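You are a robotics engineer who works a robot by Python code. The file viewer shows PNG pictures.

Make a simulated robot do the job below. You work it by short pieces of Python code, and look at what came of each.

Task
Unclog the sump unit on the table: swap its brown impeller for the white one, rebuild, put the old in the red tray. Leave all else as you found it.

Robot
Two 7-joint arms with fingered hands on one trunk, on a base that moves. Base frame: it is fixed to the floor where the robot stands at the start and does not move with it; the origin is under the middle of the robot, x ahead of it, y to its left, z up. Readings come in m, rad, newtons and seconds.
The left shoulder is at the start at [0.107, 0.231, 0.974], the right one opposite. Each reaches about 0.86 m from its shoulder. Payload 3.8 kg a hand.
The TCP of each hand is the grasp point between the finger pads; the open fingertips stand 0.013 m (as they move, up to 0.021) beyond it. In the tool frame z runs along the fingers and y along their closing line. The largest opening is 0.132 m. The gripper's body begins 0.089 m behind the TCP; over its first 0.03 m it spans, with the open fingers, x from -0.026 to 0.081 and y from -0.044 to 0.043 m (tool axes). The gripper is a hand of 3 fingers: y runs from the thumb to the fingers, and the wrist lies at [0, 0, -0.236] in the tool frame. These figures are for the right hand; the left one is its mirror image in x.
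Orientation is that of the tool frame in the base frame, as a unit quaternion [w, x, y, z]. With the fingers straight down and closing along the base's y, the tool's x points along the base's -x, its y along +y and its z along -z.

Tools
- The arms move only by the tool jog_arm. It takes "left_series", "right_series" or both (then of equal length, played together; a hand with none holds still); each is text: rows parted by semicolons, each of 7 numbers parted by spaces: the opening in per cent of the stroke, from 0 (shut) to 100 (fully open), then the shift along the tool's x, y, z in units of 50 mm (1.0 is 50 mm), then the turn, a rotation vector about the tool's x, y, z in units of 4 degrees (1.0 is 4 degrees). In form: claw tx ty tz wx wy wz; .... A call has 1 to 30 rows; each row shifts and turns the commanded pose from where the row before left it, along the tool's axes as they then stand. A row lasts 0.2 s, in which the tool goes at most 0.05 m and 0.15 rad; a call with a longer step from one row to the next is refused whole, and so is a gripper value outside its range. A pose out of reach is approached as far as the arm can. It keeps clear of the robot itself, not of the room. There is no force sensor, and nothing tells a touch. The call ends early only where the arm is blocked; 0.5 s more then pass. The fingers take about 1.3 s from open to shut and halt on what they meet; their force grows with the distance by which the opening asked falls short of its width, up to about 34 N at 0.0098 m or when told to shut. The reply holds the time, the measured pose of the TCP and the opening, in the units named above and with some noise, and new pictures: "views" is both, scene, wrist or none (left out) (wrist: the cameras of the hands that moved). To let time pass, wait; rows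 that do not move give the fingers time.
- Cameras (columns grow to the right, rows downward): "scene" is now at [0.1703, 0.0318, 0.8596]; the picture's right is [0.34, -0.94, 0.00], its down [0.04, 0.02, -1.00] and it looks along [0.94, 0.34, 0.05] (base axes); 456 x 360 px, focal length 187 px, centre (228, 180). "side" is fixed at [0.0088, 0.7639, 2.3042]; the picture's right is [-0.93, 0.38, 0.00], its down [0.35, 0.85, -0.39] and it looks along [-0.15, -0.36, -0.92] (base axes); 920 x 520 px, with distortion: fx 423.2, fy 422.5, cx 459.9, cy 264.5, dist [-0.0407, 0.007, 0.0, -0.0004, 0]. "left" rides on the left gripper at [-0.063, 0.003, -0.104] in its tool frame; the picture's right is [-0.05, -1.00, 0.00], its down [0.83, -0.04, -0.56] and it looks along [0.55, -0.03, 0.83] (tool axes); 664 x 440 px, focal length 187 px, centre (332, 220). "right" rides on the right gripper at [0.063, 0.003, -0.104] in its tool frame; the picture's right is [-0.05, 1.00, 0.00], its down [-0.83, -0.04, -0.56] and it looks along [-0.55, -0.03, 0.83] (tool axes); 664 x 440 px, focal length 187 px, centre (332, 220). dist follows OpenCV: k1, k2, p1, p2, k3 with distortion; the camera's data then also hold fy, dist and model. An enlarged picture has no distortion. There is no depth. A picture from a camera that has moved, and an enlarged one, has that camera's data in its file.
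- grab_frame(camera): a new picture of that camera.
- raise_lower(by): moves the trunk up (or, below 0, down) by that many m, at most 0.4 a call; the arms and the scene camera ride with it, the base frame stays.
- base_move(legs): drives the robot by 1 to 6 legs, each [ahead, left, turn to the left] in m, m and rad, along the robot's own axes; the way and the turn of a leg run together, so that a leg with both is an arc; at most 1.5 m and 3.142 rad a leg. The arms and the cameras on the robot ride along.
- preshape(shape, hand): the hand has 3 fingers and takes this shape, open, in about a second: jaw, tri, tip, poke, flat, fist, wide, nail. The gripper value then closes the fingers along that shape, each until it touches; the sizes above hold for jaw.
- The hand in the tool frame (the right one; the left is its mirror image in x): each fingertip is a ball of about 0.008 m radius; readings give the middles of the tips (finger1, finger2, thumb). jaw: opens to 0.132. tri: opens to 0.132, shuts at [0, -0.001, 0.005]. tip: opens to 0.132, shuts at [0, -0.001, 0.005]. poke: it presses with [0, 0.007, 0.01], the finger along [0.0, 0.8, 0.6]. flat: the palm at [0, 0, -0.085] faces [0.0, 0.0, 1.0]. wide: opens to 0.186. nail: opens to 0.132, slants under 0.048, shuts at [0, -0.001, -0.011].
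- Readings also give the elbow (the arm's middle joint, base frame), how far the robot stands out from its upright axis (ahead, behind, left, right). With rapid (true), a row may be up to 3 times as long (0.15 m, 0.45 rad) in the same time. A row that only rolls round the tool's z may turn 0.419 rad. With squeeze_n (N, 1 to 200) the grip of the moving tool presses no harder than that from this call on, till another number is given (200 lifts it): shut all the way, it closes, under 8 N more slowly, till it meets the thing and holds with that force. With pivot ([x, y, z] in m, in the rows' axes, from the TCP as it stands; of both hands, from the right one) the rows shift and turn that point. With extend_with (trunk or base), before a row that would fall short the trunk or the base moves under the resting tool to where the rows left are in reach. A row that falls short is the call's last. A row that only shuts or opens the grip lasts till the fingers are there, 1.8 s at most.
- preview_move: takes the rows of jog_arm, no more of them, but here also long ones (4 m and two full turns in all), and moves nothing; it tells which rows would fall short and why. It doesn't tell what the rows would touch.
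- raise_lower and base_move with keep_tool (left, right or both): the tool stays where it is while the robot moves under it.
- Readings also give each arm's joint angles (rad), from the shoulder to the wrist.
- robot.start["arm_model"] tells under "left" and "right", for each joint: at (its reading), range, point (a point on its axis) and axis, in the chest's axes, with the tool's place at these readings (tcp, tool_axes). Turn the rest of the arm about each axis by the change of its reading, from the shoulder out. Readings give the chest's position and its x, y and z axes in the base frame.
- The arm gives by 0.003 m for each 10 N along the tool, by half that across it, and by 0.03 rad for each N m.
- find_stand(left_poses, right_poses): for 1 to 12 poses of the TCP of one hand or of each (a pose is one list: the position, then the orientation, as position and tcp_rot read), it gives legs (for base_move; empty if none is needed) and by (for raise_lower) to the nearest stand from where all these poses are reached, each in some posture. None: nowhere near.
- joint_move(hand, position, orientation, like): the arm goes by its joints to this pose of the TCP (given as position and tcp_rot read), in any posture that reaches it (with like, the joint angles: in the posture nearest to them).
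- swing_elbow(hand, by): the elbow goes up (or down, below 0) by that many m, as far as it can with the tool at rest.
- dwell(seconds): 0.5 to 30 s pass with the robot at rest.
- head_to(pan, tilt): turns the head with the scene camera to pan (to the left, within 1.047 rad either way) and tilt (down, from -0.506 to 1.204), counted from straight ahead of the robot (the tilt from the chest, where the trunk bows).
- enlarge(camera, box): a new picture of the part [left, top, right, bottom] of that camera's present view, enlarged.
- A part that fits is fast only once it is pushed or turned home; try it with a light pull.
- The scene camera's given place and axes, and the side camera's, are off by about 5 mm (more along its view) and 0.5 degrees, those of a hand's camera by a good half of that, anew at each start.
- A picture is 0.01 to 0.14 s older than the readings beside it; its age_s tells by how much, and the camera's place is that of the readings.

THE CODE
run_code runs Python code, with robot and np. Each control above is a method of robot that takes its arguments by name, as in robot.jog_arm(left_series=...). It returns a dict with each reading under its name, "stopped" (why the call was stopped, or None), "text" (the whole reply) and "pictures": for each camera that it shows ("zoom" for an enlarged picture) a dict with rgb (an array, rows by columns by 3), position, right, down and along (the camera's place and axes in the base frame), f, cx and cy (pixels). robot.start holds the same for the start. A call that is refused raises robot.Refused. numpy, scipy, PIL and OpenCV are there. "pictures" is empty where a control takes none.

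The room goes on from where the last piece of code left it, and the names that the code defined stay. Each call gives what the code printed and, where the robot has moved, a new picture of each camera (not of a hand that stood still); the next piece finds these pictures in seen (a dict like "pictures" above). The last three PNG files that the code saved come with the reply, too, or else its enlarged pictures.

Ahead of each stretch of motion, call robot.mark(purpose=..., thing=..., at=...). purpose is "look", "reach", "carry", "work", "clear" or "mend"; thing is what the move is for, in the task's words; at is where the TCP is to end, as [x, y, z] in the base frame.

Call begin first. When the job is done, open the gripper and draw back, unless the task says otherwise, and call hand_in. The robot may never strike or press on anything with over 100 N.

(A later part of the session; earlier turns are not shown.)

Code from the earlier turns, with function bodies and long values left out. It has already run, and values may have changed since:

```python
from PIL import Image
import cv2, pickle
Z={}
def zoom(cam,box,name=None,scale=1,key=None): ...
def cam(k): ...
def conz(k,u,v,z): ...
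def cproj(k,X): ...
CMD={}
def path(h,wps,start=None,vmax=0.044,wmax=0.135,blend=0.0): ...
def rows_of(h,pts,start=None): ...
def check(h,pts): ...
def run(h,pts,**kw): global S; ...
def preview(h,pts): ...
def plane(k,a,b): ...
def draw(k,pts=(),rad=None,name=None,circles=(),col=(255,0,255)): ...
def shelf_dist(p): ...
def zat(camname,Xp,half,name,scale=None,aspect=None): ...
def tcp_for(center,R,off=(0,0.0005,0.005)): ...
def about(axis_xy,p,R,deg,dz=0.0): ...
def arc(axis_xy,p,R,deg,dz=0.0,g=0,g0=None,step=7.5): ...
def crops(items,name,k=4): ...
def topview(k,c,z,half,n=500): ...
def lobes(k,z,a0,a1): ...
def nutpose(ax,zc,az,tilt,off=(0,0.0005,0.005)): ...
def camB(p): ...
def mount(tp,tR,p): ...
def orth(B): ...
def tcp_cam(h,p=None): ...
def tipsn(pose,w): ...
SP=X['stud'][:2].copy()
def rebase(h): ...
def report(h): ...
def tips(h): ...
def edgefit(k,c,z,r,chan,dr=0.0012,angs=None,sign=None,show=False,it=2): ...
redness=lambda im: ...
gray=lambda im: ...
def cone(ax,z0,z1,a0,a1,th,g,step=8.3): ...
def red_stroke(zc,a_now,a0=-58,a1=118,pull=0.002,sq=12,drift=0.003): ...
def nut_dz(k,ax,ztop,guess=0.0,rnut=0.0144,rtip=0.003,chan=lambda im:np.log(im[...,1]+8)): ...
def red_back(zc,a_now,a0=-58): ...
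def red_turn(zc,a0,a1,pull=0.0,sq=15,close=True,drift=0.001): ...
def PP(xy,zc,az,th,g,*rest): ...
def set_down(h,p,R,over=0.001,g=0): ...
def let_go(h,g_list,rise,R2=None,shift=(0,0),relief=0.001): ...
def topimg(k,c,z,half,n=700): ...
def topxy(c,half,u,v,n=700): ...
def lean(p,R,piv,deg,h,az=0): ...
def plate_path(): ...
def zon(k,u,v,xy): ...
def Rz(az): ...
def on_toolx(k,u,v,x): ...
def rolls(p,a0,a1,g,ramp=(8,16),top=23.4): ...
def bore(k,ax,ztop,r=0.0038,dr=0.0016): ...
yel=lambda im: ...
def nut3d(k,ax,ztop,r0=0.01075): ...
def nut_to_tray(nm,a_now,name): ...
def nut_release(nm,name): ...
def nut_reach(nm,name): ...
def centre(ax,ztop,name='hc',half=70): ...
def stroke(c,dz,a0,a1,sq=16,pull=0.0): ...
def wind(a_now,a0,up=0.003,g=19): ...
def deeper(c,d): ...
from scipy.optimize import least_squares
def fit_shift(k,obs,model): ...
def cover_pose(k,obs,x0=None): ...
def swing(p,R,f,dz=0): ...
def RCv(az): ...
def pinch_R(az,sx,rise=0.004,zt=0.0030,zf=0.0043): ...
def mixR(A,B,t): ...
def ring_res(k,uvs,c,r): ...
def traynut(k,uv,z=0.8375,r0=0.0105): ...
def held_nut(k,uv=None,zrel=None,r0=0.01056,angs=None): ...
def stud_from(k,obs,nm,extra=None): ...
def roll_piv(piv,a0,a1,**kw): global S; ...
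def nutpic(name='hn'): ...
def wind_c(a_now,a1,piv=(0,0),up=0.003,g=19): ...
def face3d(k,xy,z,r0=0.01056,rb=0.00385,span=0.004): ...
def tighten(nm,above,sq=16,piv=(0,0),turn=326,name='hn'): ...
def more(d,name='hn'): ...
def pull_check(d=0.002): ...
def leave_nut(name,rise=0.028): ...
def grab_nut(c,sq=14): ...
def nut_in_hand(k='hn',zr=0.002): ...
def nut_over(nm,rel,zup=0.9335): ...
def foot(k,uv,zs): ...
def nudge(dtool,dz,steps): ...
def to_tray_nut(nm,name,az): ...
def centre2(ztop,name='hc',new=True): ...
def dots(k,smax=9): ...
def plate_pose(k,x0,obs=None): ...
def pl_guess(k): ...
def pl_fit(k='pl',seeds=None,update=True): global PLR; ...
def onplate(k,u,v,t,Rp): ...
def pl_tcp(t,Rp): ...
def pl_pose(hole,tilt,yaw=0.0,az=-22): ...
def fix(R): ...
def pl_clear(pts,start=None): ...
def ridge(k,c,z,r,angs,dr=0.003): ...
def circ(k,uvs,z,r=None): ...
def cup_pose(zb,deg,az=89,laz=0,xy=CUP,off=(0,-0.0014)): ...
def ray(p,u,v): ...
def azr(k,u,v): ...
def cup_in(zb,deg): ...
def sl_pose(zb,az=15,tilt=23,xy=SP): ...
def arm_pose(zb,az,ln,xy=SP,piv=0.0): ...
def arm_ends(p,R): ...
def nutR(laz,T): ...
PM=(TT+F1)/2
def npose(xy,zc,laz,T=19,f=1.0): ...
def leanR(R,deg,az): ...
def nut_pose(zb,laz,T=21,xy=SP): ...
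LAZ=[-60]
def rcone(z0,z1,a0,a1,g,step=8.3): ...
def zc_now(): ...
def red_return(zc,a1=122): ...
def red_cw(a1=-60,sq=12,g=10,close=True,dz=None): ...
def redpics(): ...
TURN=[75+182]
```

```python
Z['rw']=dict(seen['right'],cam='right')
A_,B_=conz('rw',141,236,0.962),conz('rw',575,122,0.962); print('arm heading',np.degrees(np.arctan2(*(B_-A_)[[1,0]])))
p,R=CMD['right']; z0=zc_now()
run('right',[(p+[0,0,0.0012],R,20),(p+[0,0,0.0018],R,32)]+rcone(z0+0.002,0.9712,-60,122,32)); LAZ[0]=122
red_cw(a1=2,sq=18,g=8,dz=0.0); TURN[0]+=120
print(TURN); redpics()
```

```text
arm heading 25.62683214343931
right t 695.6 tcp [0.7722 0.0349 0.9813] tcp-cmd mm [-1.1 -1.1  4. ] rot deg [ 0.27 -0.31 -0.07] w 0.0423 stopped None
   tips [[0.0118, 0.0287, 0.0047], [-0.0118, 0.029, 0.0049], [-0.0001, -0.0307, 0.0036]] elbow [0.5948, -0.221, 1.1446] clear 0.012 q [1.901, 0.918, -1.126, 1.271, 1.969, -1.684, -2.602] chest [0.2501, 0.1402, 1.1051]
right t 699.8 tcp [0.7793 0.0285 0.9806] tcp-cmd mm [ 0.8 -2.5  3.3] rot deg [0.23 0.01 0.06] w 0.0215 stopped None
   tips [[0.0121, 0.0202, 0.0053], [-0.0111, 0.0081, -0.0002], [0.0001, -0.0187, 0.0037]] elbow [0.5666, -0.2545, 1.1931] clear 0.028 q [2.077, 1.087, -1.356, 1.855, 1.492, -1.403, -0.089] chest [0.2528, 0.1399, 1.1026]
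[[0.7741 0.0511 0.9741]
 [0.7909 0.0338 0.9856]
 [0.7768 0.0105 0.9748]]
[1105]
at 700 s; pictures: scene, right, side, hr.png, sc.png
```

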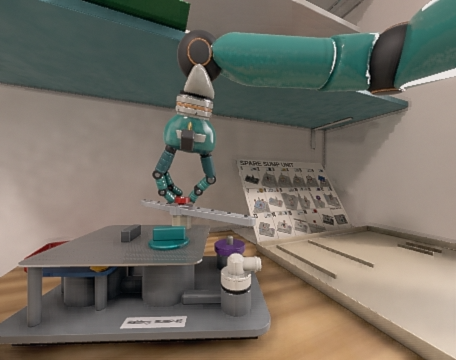

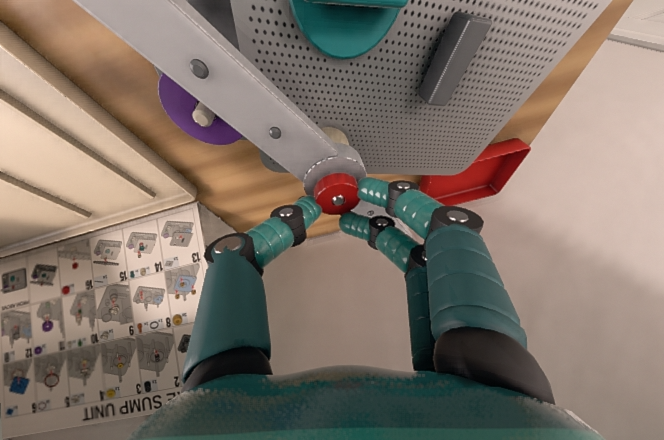

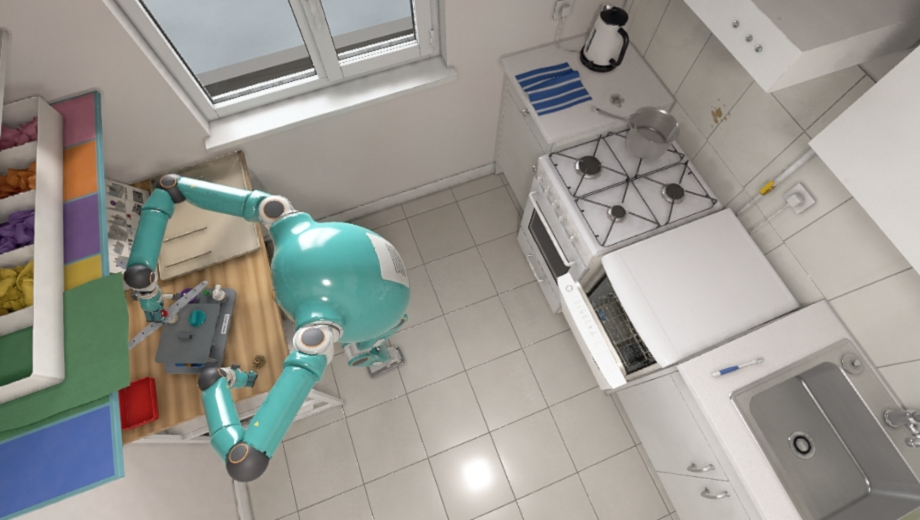

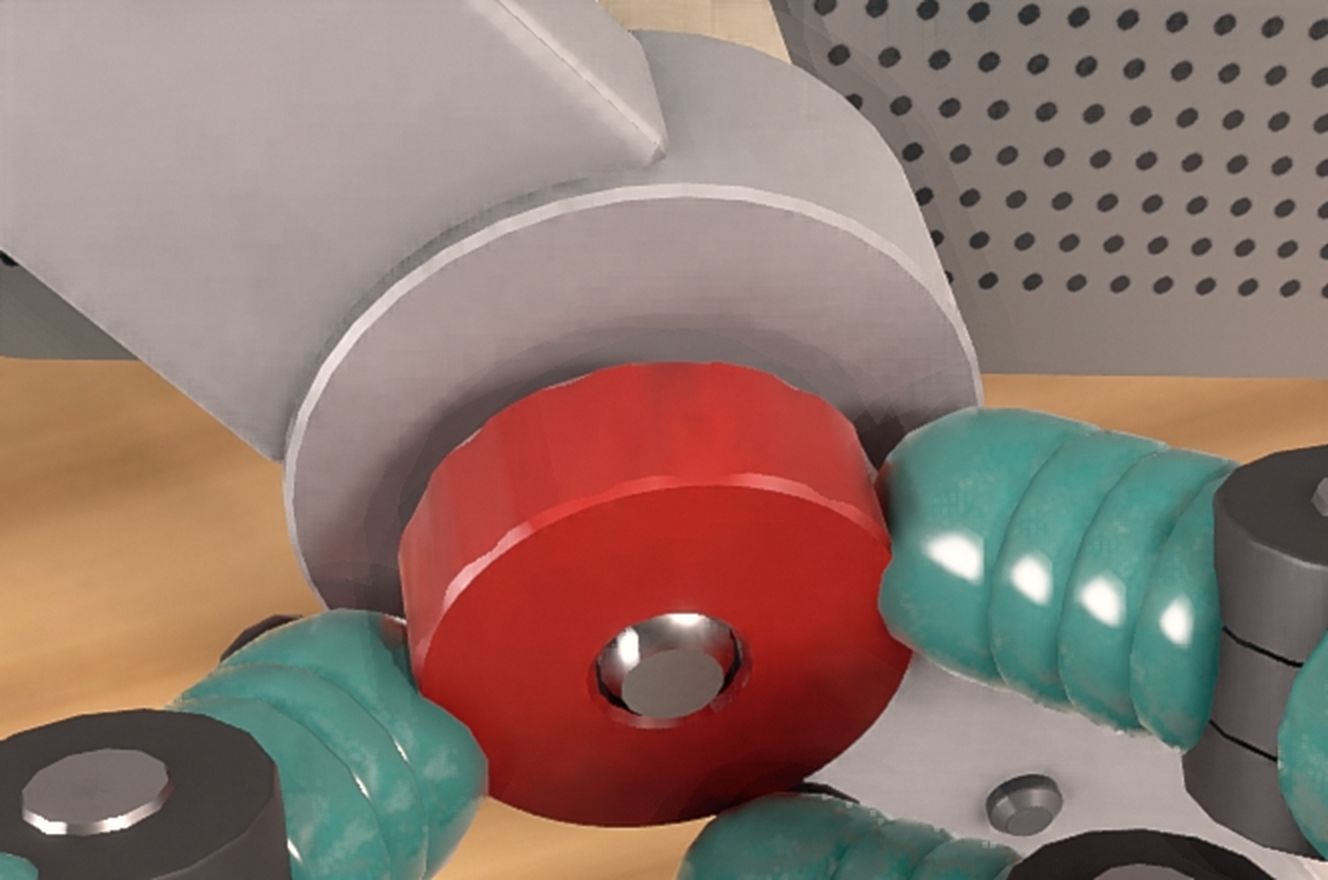

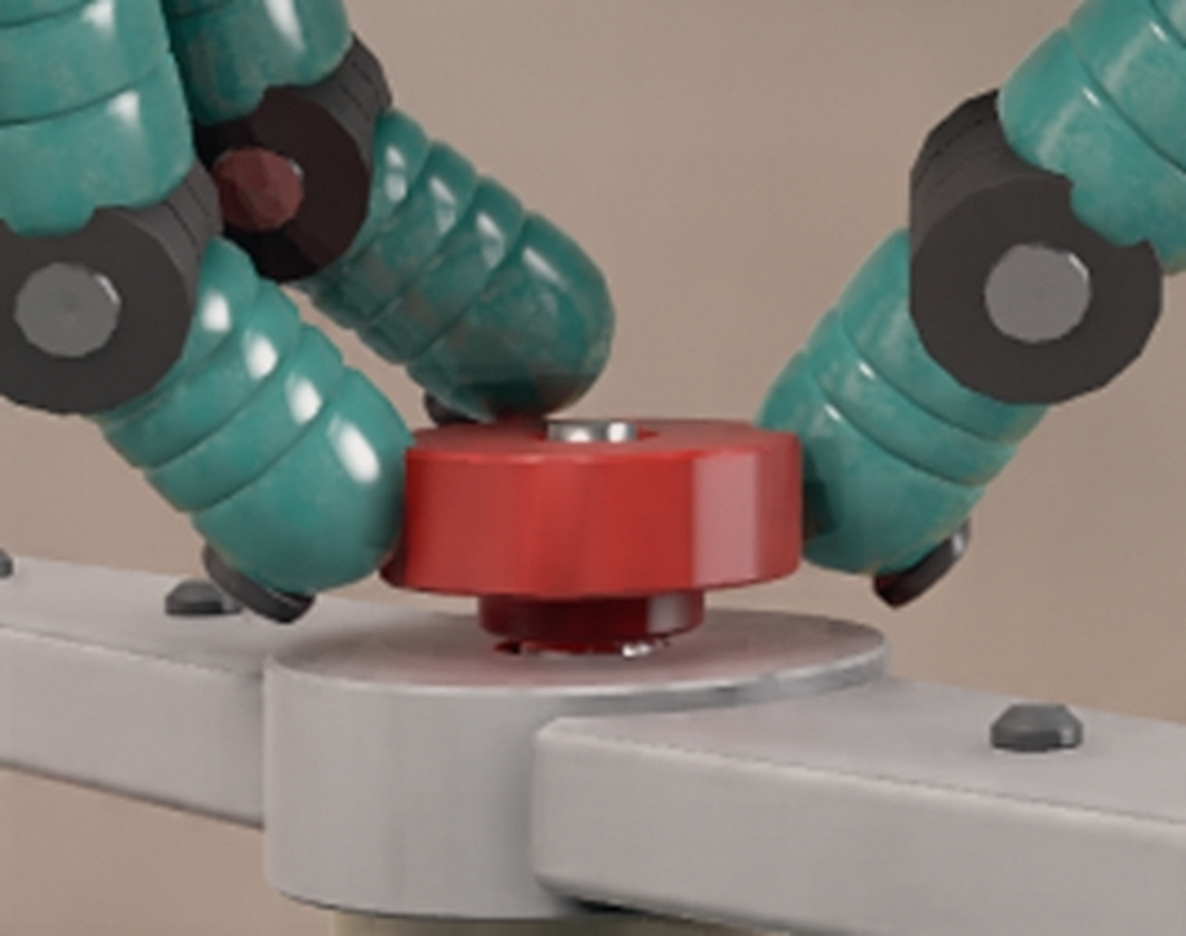

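```python
def red_sil(k):
    "radius of the knurl's lower rim against the angle round the nut, in the tool frame"
    im=Z[k]['rgb'].astype(float); m=cv2.GaussianBlur(im[...,0]/(im.sum(2)+1),(0,0),1.0)
    us=np.arange(450,850,2); vs=[]
    for u in us:
        col=m[330:520,u]; j=np.argmax(col>0.52); a,b=col[j-1],col[j]; vs.append(330+j-1+(0.52-a)/(b-a+1e-9))
    pt,Rt=tcp_cam('right'); zr=(pt+Rt@PM)[2]-0.0065
    E=np.array([conz(k,u+.5,v+.5,zr) for u,v in zip(us,vs)])[:,:2]
    f=least_squares(lambda x:np.linalg.norm(E-x,axis=1)-0.015,E.mean(0)+(pt[:2]+(Rt@PM)[:2]-E.mean(0)),x_scale=1e-3)
    a=np.degrees(np.unwrap(np.arctan2(*(E-f.x).T[::-1]))); return a,f.fun*1e3
SIL=[]
def sil_add(k='hr'):
    a,r=red_sil(k); r=r-np.polyval(np.polyfit(a,r,3),a); SIL.append((a,r))
    out=[]
    for n in (8,9,10,12,14,16):
        c=np.mean(r*np.exp(1j*n*np.radians(a))); out.append('n%d %.3f %.1f'%(n,abs(c),np.degrees(np.angle(c))/n))
    print('laz',LAZ[0],out)
sil_add(); Z['hr_prev']=Z['hr']
red_cw(a1=-20,sq=20,g=8,close=False,dz=0.0); TURN[0]+=22
redpics(); sil_add()
```

```text
laz 2 ['n8 0.022 12.0', 'n9 0.018 -8.8', 'n10 0.009 11.1', 'n12 0.030 -8.5', 'n14 0.068 -8.7', 'n16 0.050 -9.0']
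right t 700.7 tcp [0.7792 0.0268 0.9799] tcp-cmd mm [ 1.5 -2.7  2.5] rot deg [-0.   -0.31 -0.08] w 0.0202 stopped None
   tips [[0.0115, 0.0212, 0.005], [-0.0121, 0.0049, 0.0003], [0.0, -0.0176, 0.0026]] elbow [0.5804, -0.2278, 1.1987] clear 0.029 q [2.114, 1.0, -1.384, 1.812, 1.459, -1.543, 0.323] chest [0.2527, 0.1399, 1.1027]
[[0.7839 0.0502 0.9739]
 [0.7912 0.0241 0.9843]
 [0.7704 0.012  0.9752]]
laz -20 ['n8 0.014 -15.0', 'n9 0.017 -0.3', 'n10 0.019 9.5', 'n12 0.054 -4.1', 'n14 0.077 -10.2', 'n16 0.031 7.7']
at 701 s; pictures: scene, right, side, hr.png, sc.png
```

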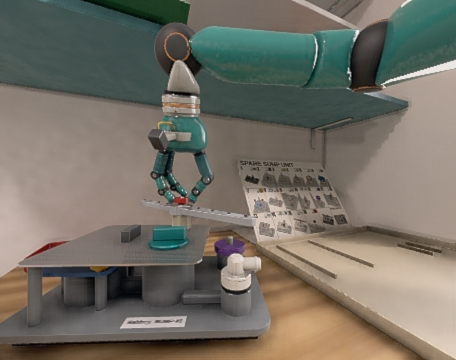

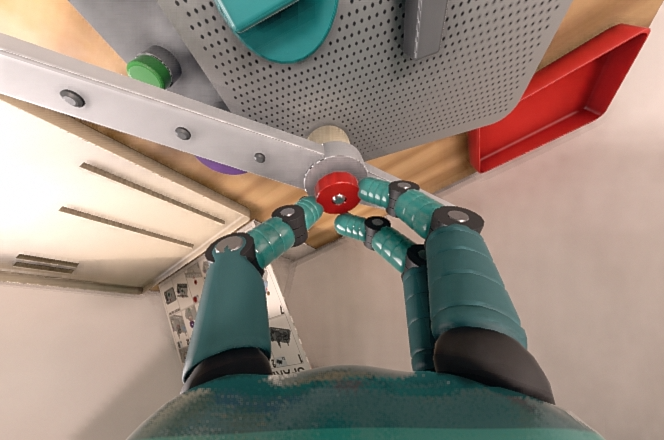

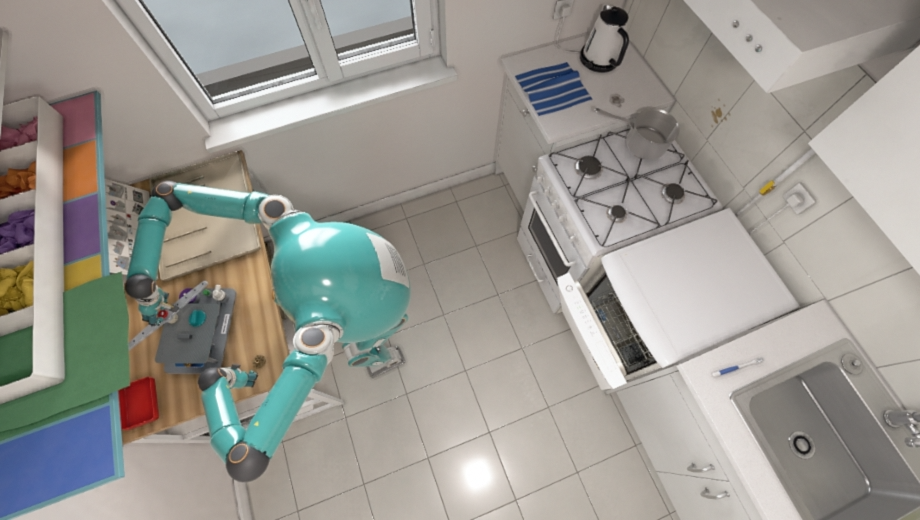

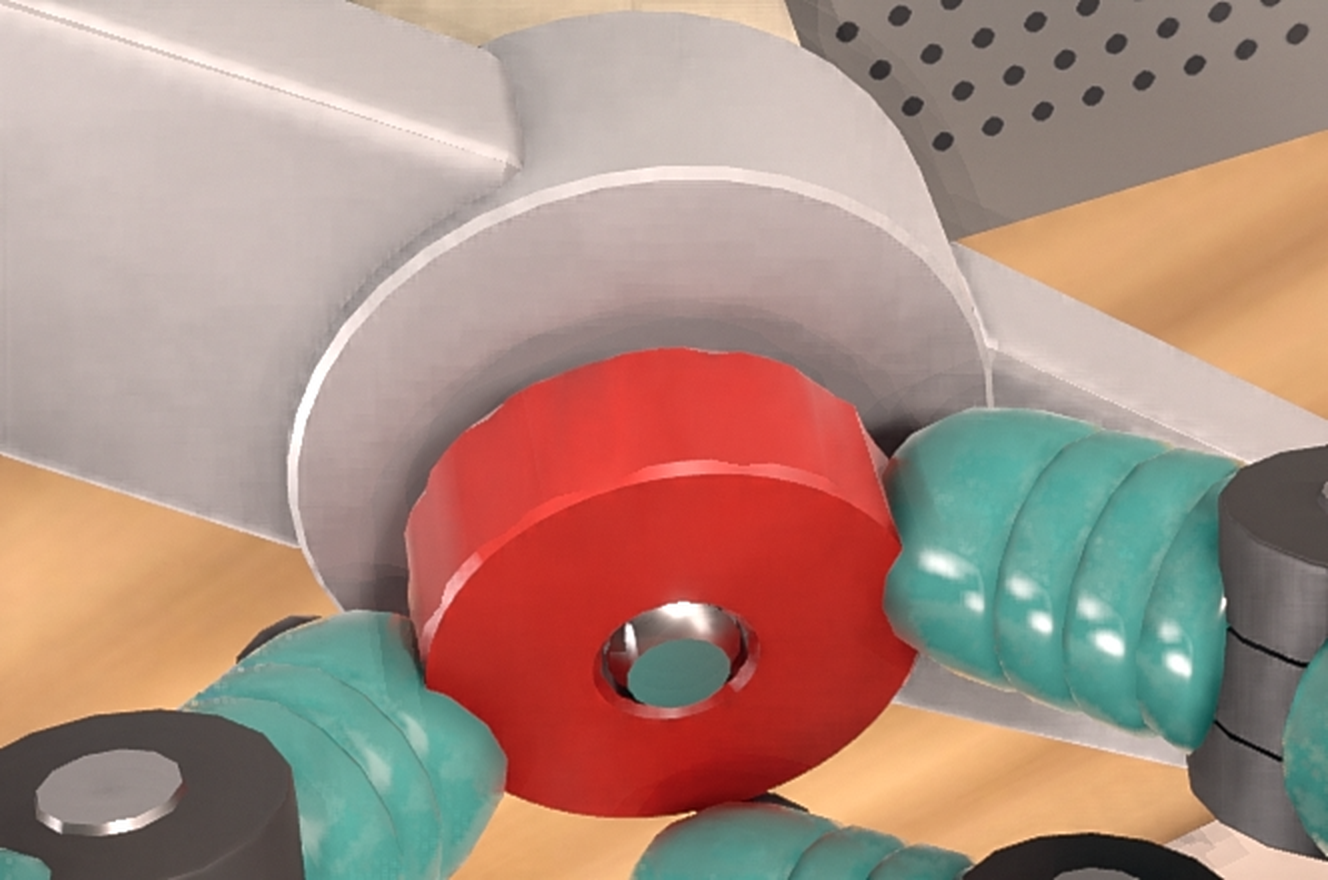

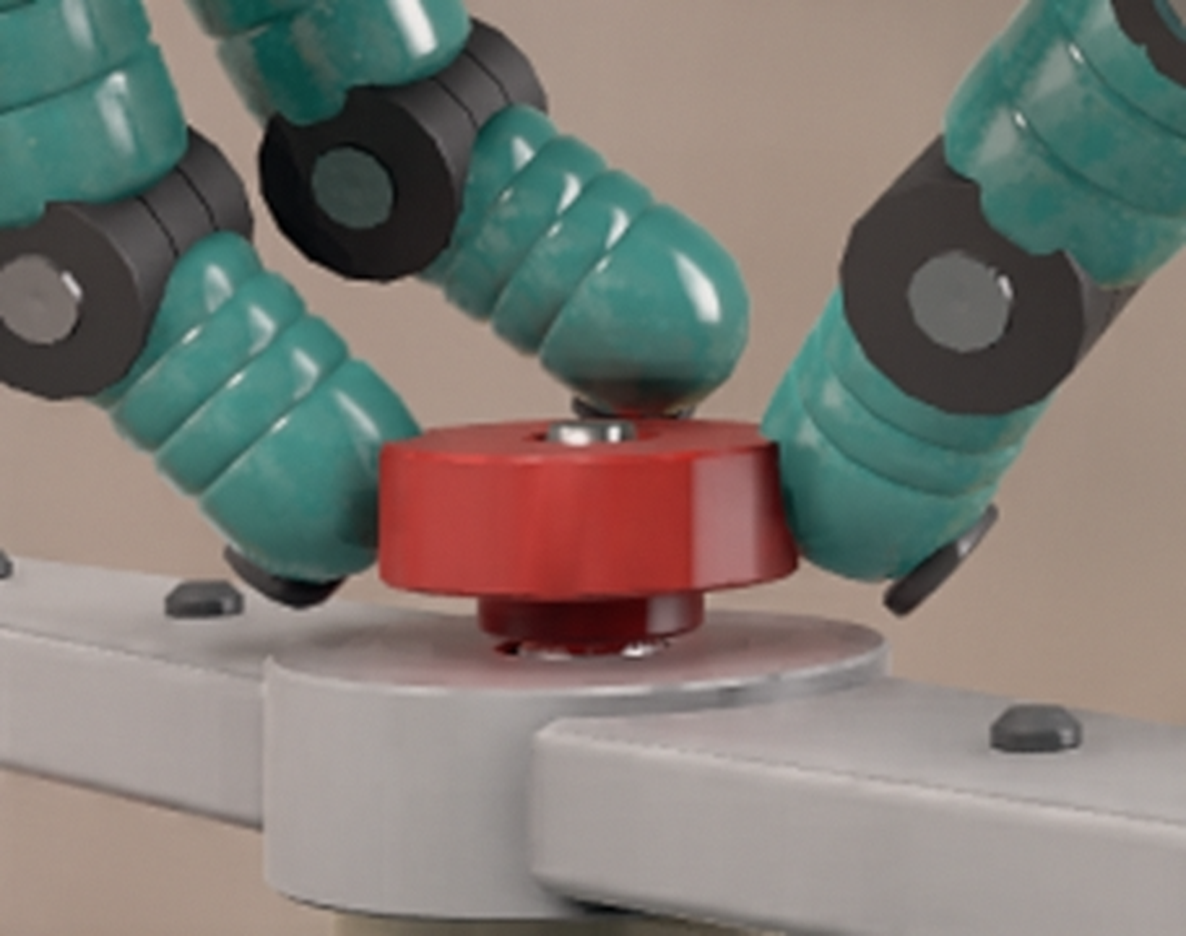

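```python
for k in ['h0','h1','h2','h3','h4','h5','h6','s1','s2','r1','r2','r3','n0']:
    try: print(k,Z[k]['cam'],round(Z[k]['f']),np.round(Z[k]['position'],3),np.round(cproj(k,np.array([*SP[:2],0.972]))),Z[k]['rgb'].shape)
    except Exception as e: print(k,e)
```

```text
h0 scene 1424 [ 0.169 -0.038  0.855] [868. 378.] (1080, 1368, 3)
h1 right 622 [ 0.49  -0.375  0.962] [2366. 1387.] (880, 1328, 3)
h2 right 3552 [0.724 0.168 1.02 ] [-805. 3358.] (880, 1328, 3)
h3 right 3552 [0.825 0.105 1.018] [5635.  961.] (880, 1328, 3)
h4 scene 2847 [ 0.184 -0.038  1.008] [-1394.  -748.] (720, 912, 3)
h5 scene 1348 [0.403 0.102 1.008] [699. 111.] (1080, 1368, 3)
h6 scene 3890 [0.403 0.102 1.008] [675. 258.] (1080, 1368, 3)
s1 scene 2467 [0.403 0.102 1.01 ] [1674. -380.] (936, 1186, 3)
s2 scene 4613 [0.403 0.102 1.008] [ 2663. -1004.] (936, 1186, 3)
r1 right 187 [ 0.664 -0.277  0.979] [1295.  439.] (440, 664, 3)
r2 right 1133 [0.519 0.06  1.204] [727. 822.] (968, 1461, 3)
r3 right 1243 [0.519 0.06  1.204] [2155.  -20.] (880, 1328, 3)
n0 right 2763 [0.684 0.024 1.061] [661. 472.] (880, 1328, 3)
at 701 s; pictures: none, as the robot has not moved
```

```python
def sideview(k,half=0.025,n=660,zc=0.968):
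    o=cam(k)['position']; d=SP[:2]-o[:2]; d/=np.linalg.norm(d); r=np.array([d[1],-d[0]])
    s=np.linspace(-half,half,n); U,V=np.meshgrid(s,-s)
    X=np.stack([SP[0]+U*r[0],SP[1]+U*r[1],zc+V],-1).reshape(-1,3); uv=cproj(k,X)-0.5
    return cv2.remap(Z[k]['rgb'],uv[:,0].reshape(n,n).astype(np.float32),uv[:,1].reshape(n,n).astype(np.float32),cv2.INTER_CUBIC)
Image.fromarray(np.hstack([sideview('h6'),sideview('sc')])).save('cmp.png')
Image.fromarray(Z['n0']['rgb']).save('a.png')
```

```text
at 701 s; pictures: cmp.png, a.png
```

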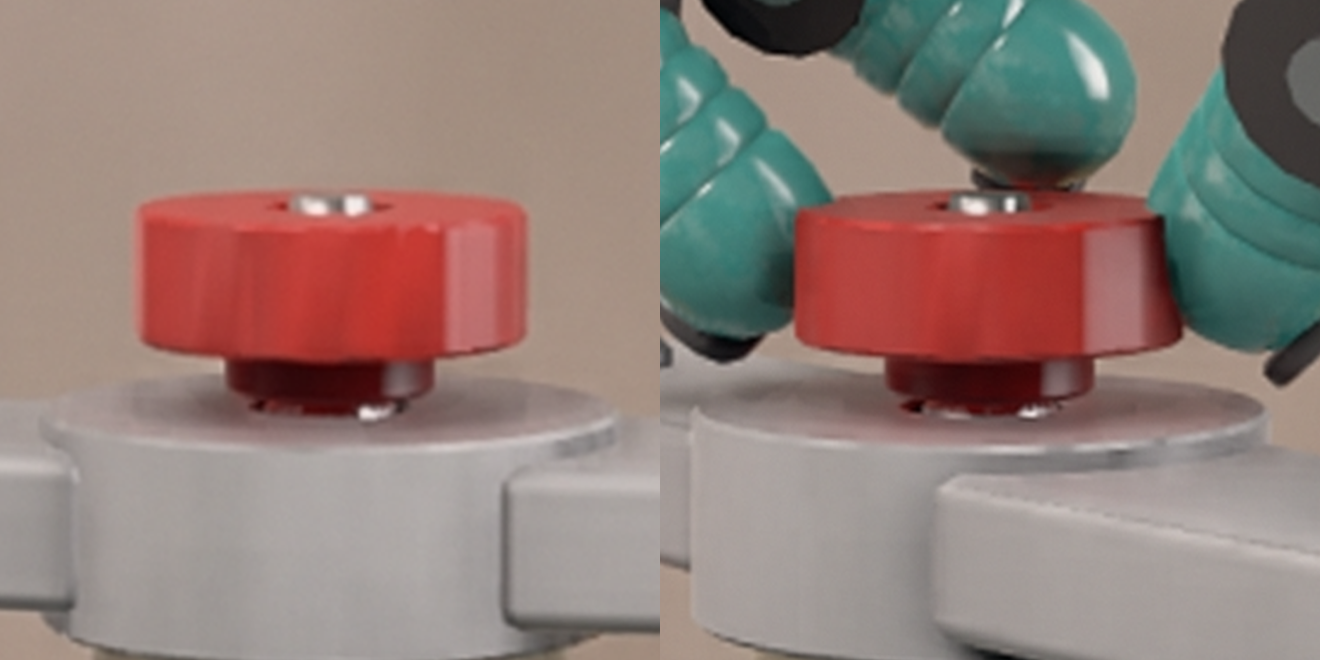

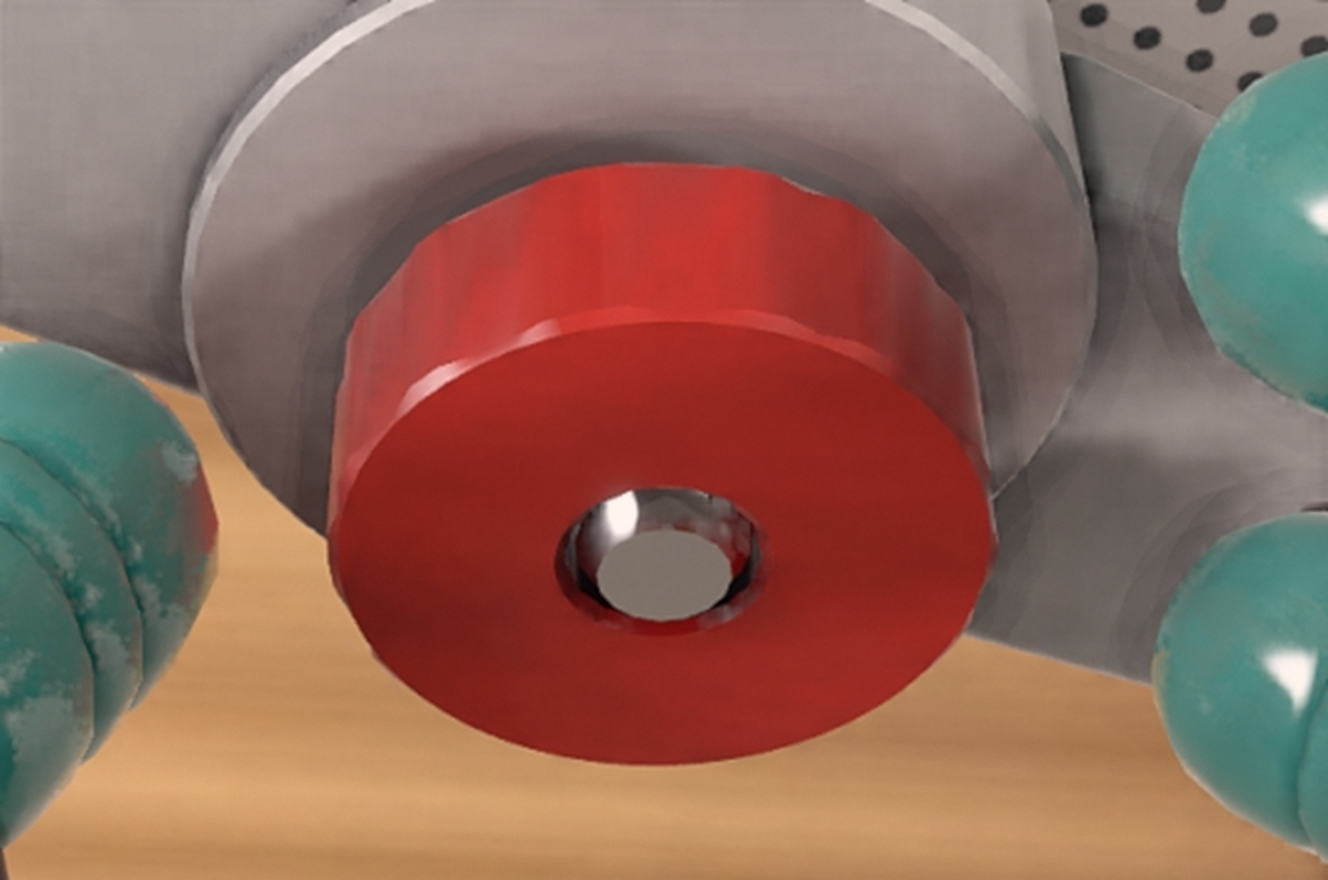

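```python
red_cw(a1=-32,sq=28,g=0,close=False,dz=-0.0006); TURN[0]+=12
redpics(); sil_add()
import matplotlib
```

```text
right t 701.4 tcp [0.7799 0.0228 0.9799] tcp-cmd mm [ 2.8 -6.   3.2] rot deg [ 0.   -0.5  -0.12] w 0.019 stopped None
   tips [[0.0115, 0.0212, 0.005], [-0.0118, -0.0008, -0.0027], [-0.0001, -0.016, 0.0022]] elbow [0.584, -0.217, 1.2026] clear 0.025 q [2.147, 0.958, -1.421, 1.766, 1.478, -1.597, 0.522] chest [0.2525, 0.1396, 1.1023]
[[0.7894 0.0448 0.974 ]
 [0.7858 0.0144 0.9864]
 [0.7693 0.0113 0.9759]]
laz -32 ['n8 0.204 13.6', 'n9 0.153 -15.2', 'n10 0.093 -3.3', 'n12 0.046 9.1', 'n14 0.085 -5.3', 'n16 0.069 10.7']
Traceback (most recent call last):
  File "code285", line 4, in <module>
    import matplotlib
ModuleNotFoundError: No module named 'matplotlib'
at 701 s; pictures: scene, right, side, hr.png, sc.png
```

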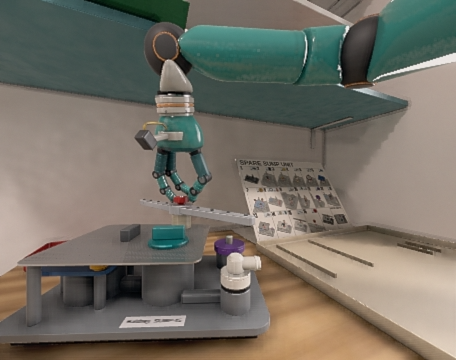

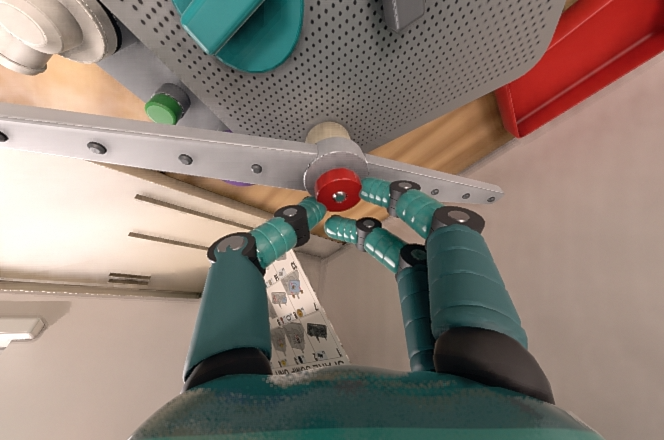

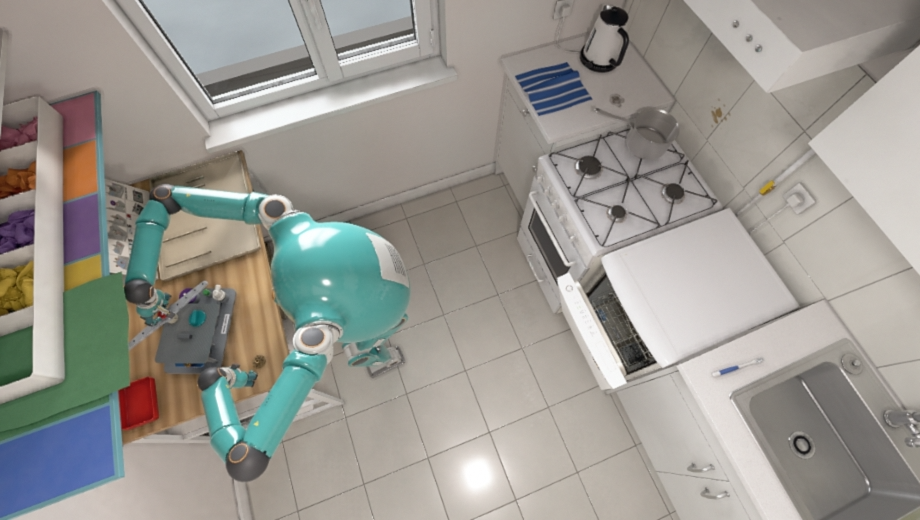

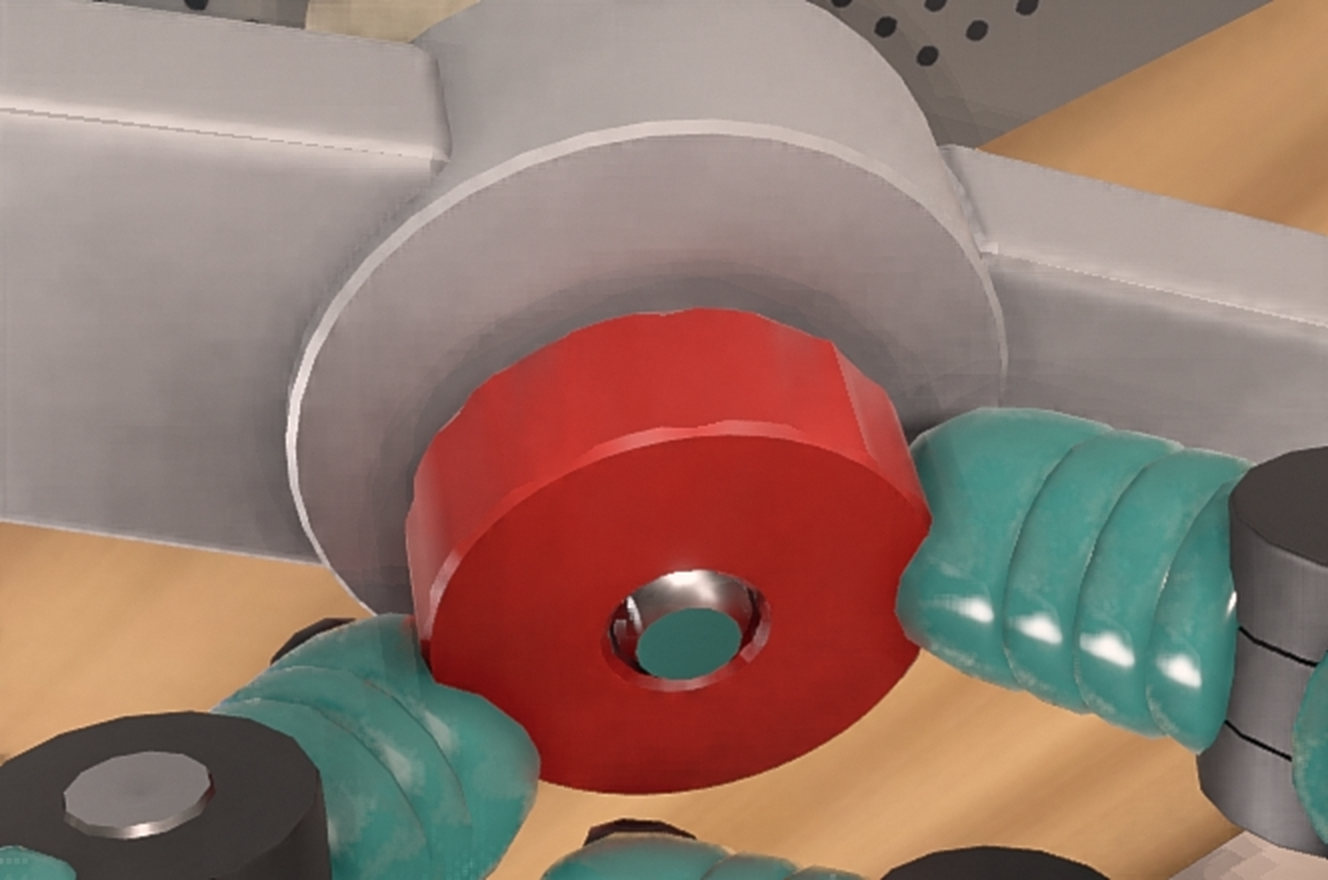

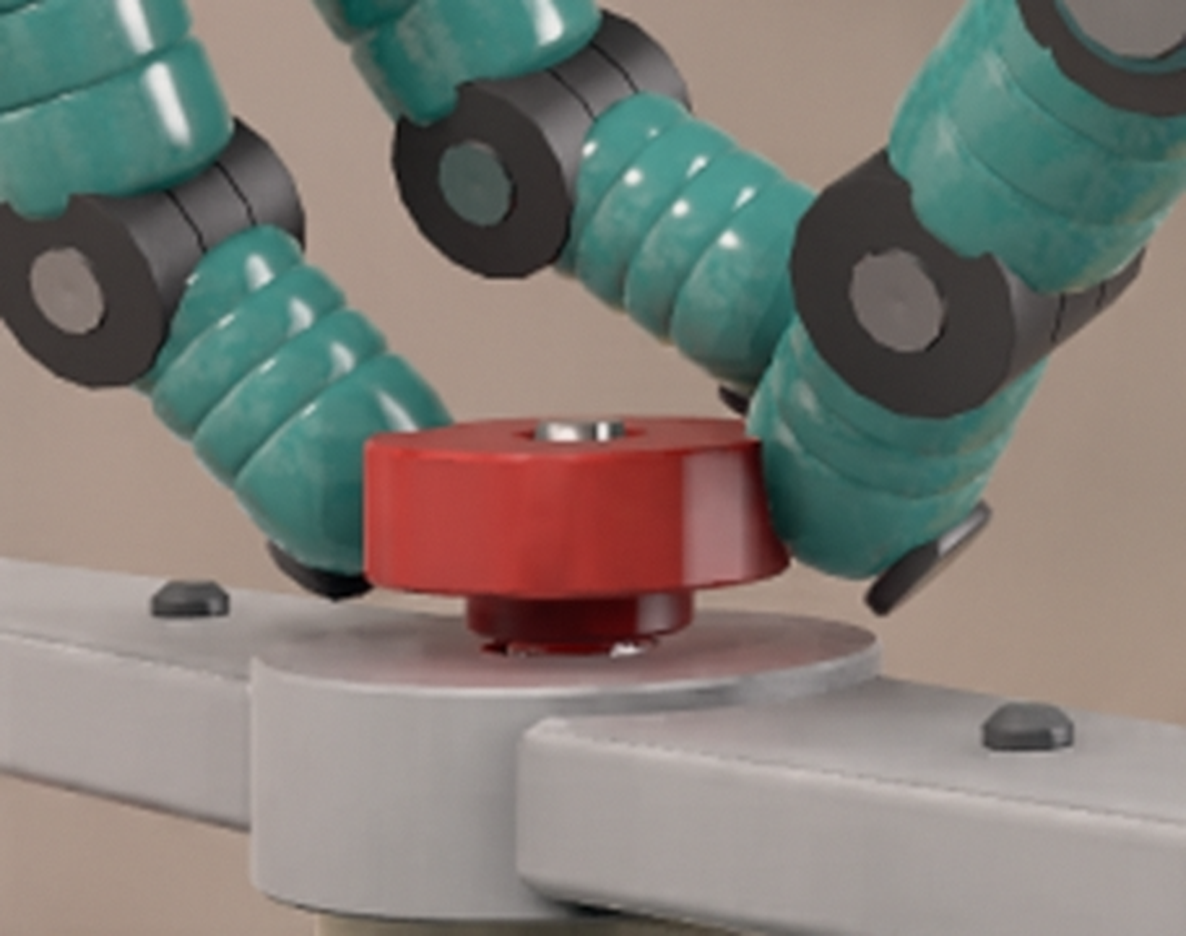

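```python
p,R=CMD['right']
run('right',[(p+[0,0,0.0008],R,32)],squeeze_n=12); print(tips('right'))
zoom('right',[303,172,373,218],'hr',2); zat('scene',[*SP[:2],0.972],14,'sc')
Image.fromarray(np.hstack([sideview('h6',0.018,660,0.969),sideview('sc',0.018,660,0.969)])).save('cmp.png')
```

```text
right t 702.7 tcp [0.7771 0.0276 0.983 ] tcp-cmd mm [-0.1 -1.3  5.5] rot deg [ 0.17 -0.32 -0.28] w 0.0436 stopped None
   tips [[0.0117, 0.0283, 0.0053], [-0.012, 0.0282, 0.0047], [0.001, -0.0316, 0.0045]] elbow [0.5877, -0.2116, 1.2019] clear 0.024 q [2.152, 0.949, -1.419, 1.763, 1.485, -1.6, 0.529] chest [0.2513, 0.1409, 1.1015]
[[0.7917 0.0545 0.9777]
 [0.8062 0.0378 0.9863]
 [0.7554 0.0057 0.9745]]
at 703 s; pictures: scene, right, side, hr.png, sc.png, cmp.png
```

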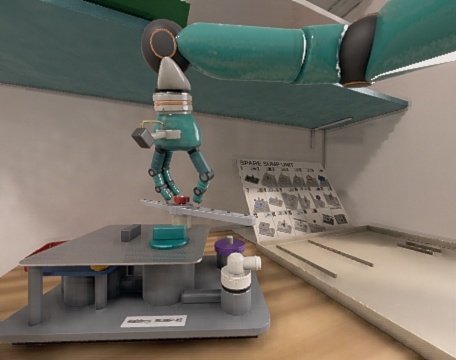

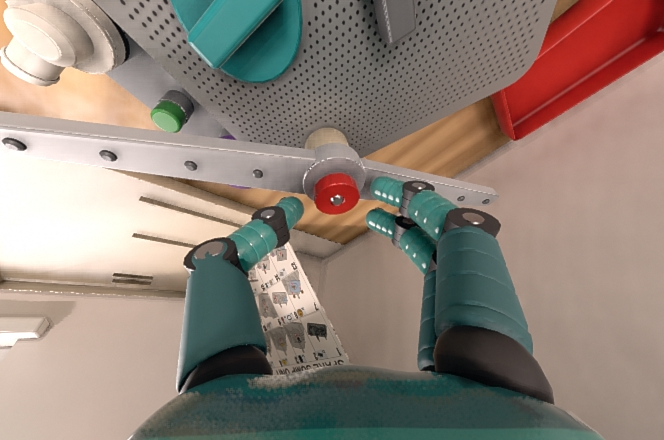

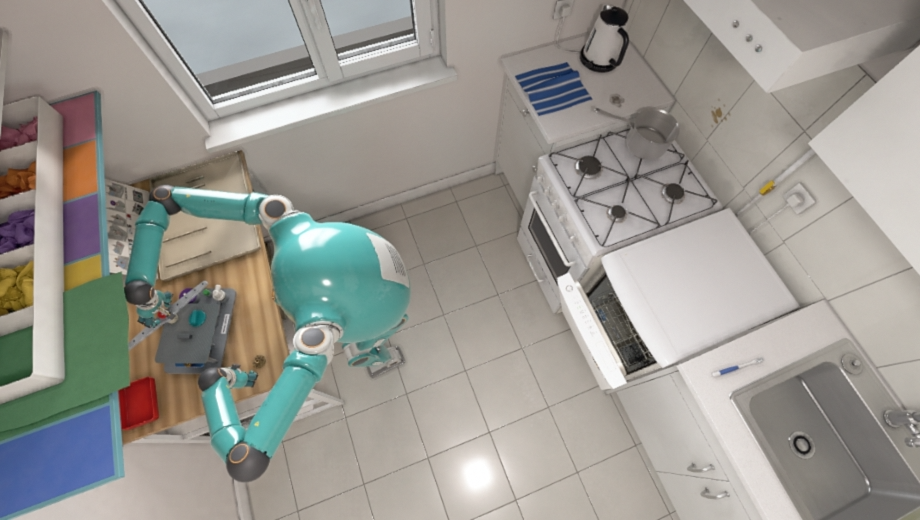

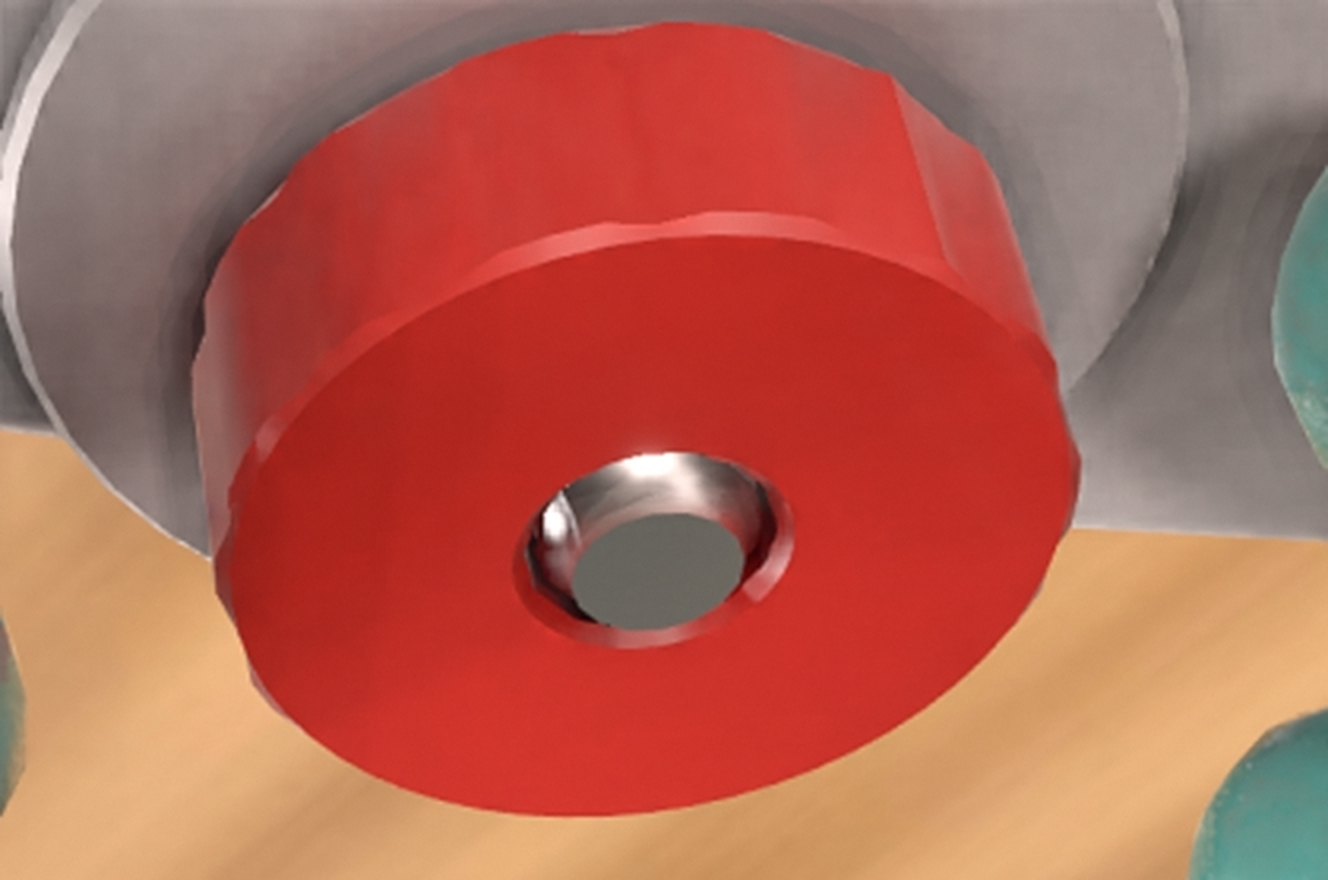

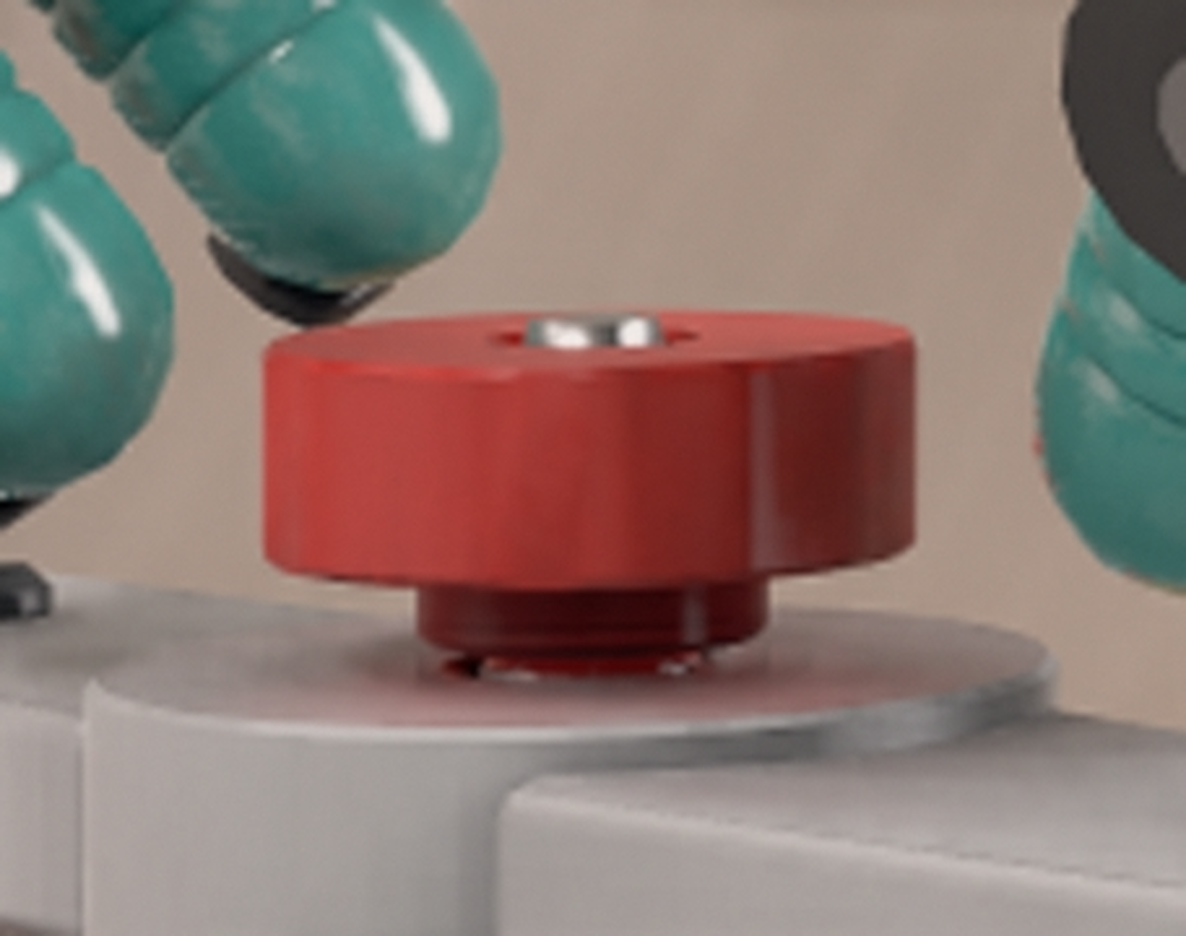

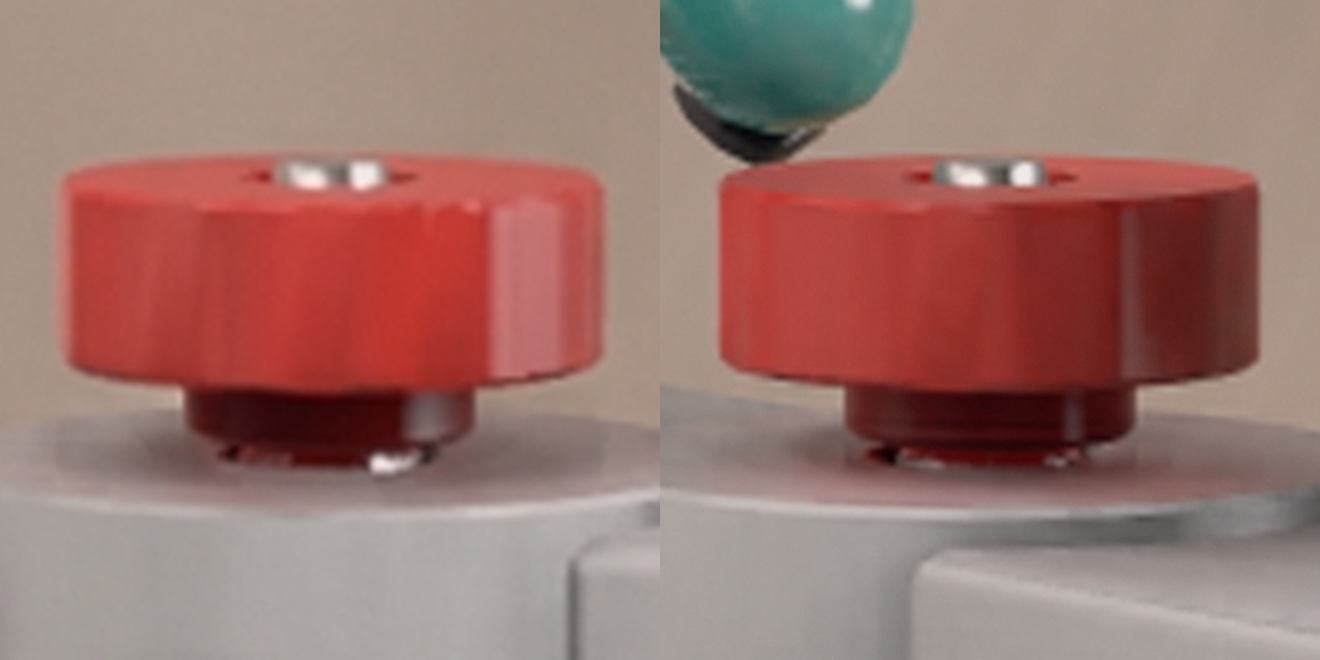

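```python
def protr(k,tip_uv,ring_pts):
    z=0.9770
    c0,r0,_=circ(k,ring_pts,z)
    gray=lambda im: im[...,1]+im[...,2]
    ct,rt,et=edgefit(k,conz(k,*tip_uv,z),z,0.0029,lambda im:im[...,1]+im[...,2]-0.5*im[...,0],dr=0.0004,it=3)
    cr,rr,er=edgefit(k,c0,z,r0,lambda im:im.sum(2),dr=0.00025,it=2)
    o=cam(k)['position']; h=o[2]-z; d=np.linalg.norm(ct-o[:2]); u=(ct-o[:2])/d
    draw(k,circles=[((*ct,z),rt),((*cr,z),rr)],name='o_'+k)
    return 'tip r %.4f ring r %.4f  protrusion mm %.3f (hand ring %.3f) side %.3f'%(rt,rr,(ct-cr)@u*h/d*1e3,(ct-c0[:2])@u*h/d*1e3,np.cross(np.r_[u,0],np.r_[ct-cr,0])[2]*1e3)
print('old',protr('n0',(665,575),[(555,562),(580,514),(660,487),(735,507),(769,558),(742,610),(662,635),(585,613)]))
print('new',protr('hr',(659,571),[(514,562),(555,490),(665,452),(760,473),(796,528),(755,605),(640,649),(545,622)]))
```

```text
old tip r 0.0031 ring r 0.0049  protrusion mm 0.679 (hand ring 0.782) side 0.080
new tip r 0.0031 ring r 0.0050  protrusion mm 0.912 (hand ring 0.983) side 0.002
at 703 s; pictures: o_n0.png, o_hr.png
```

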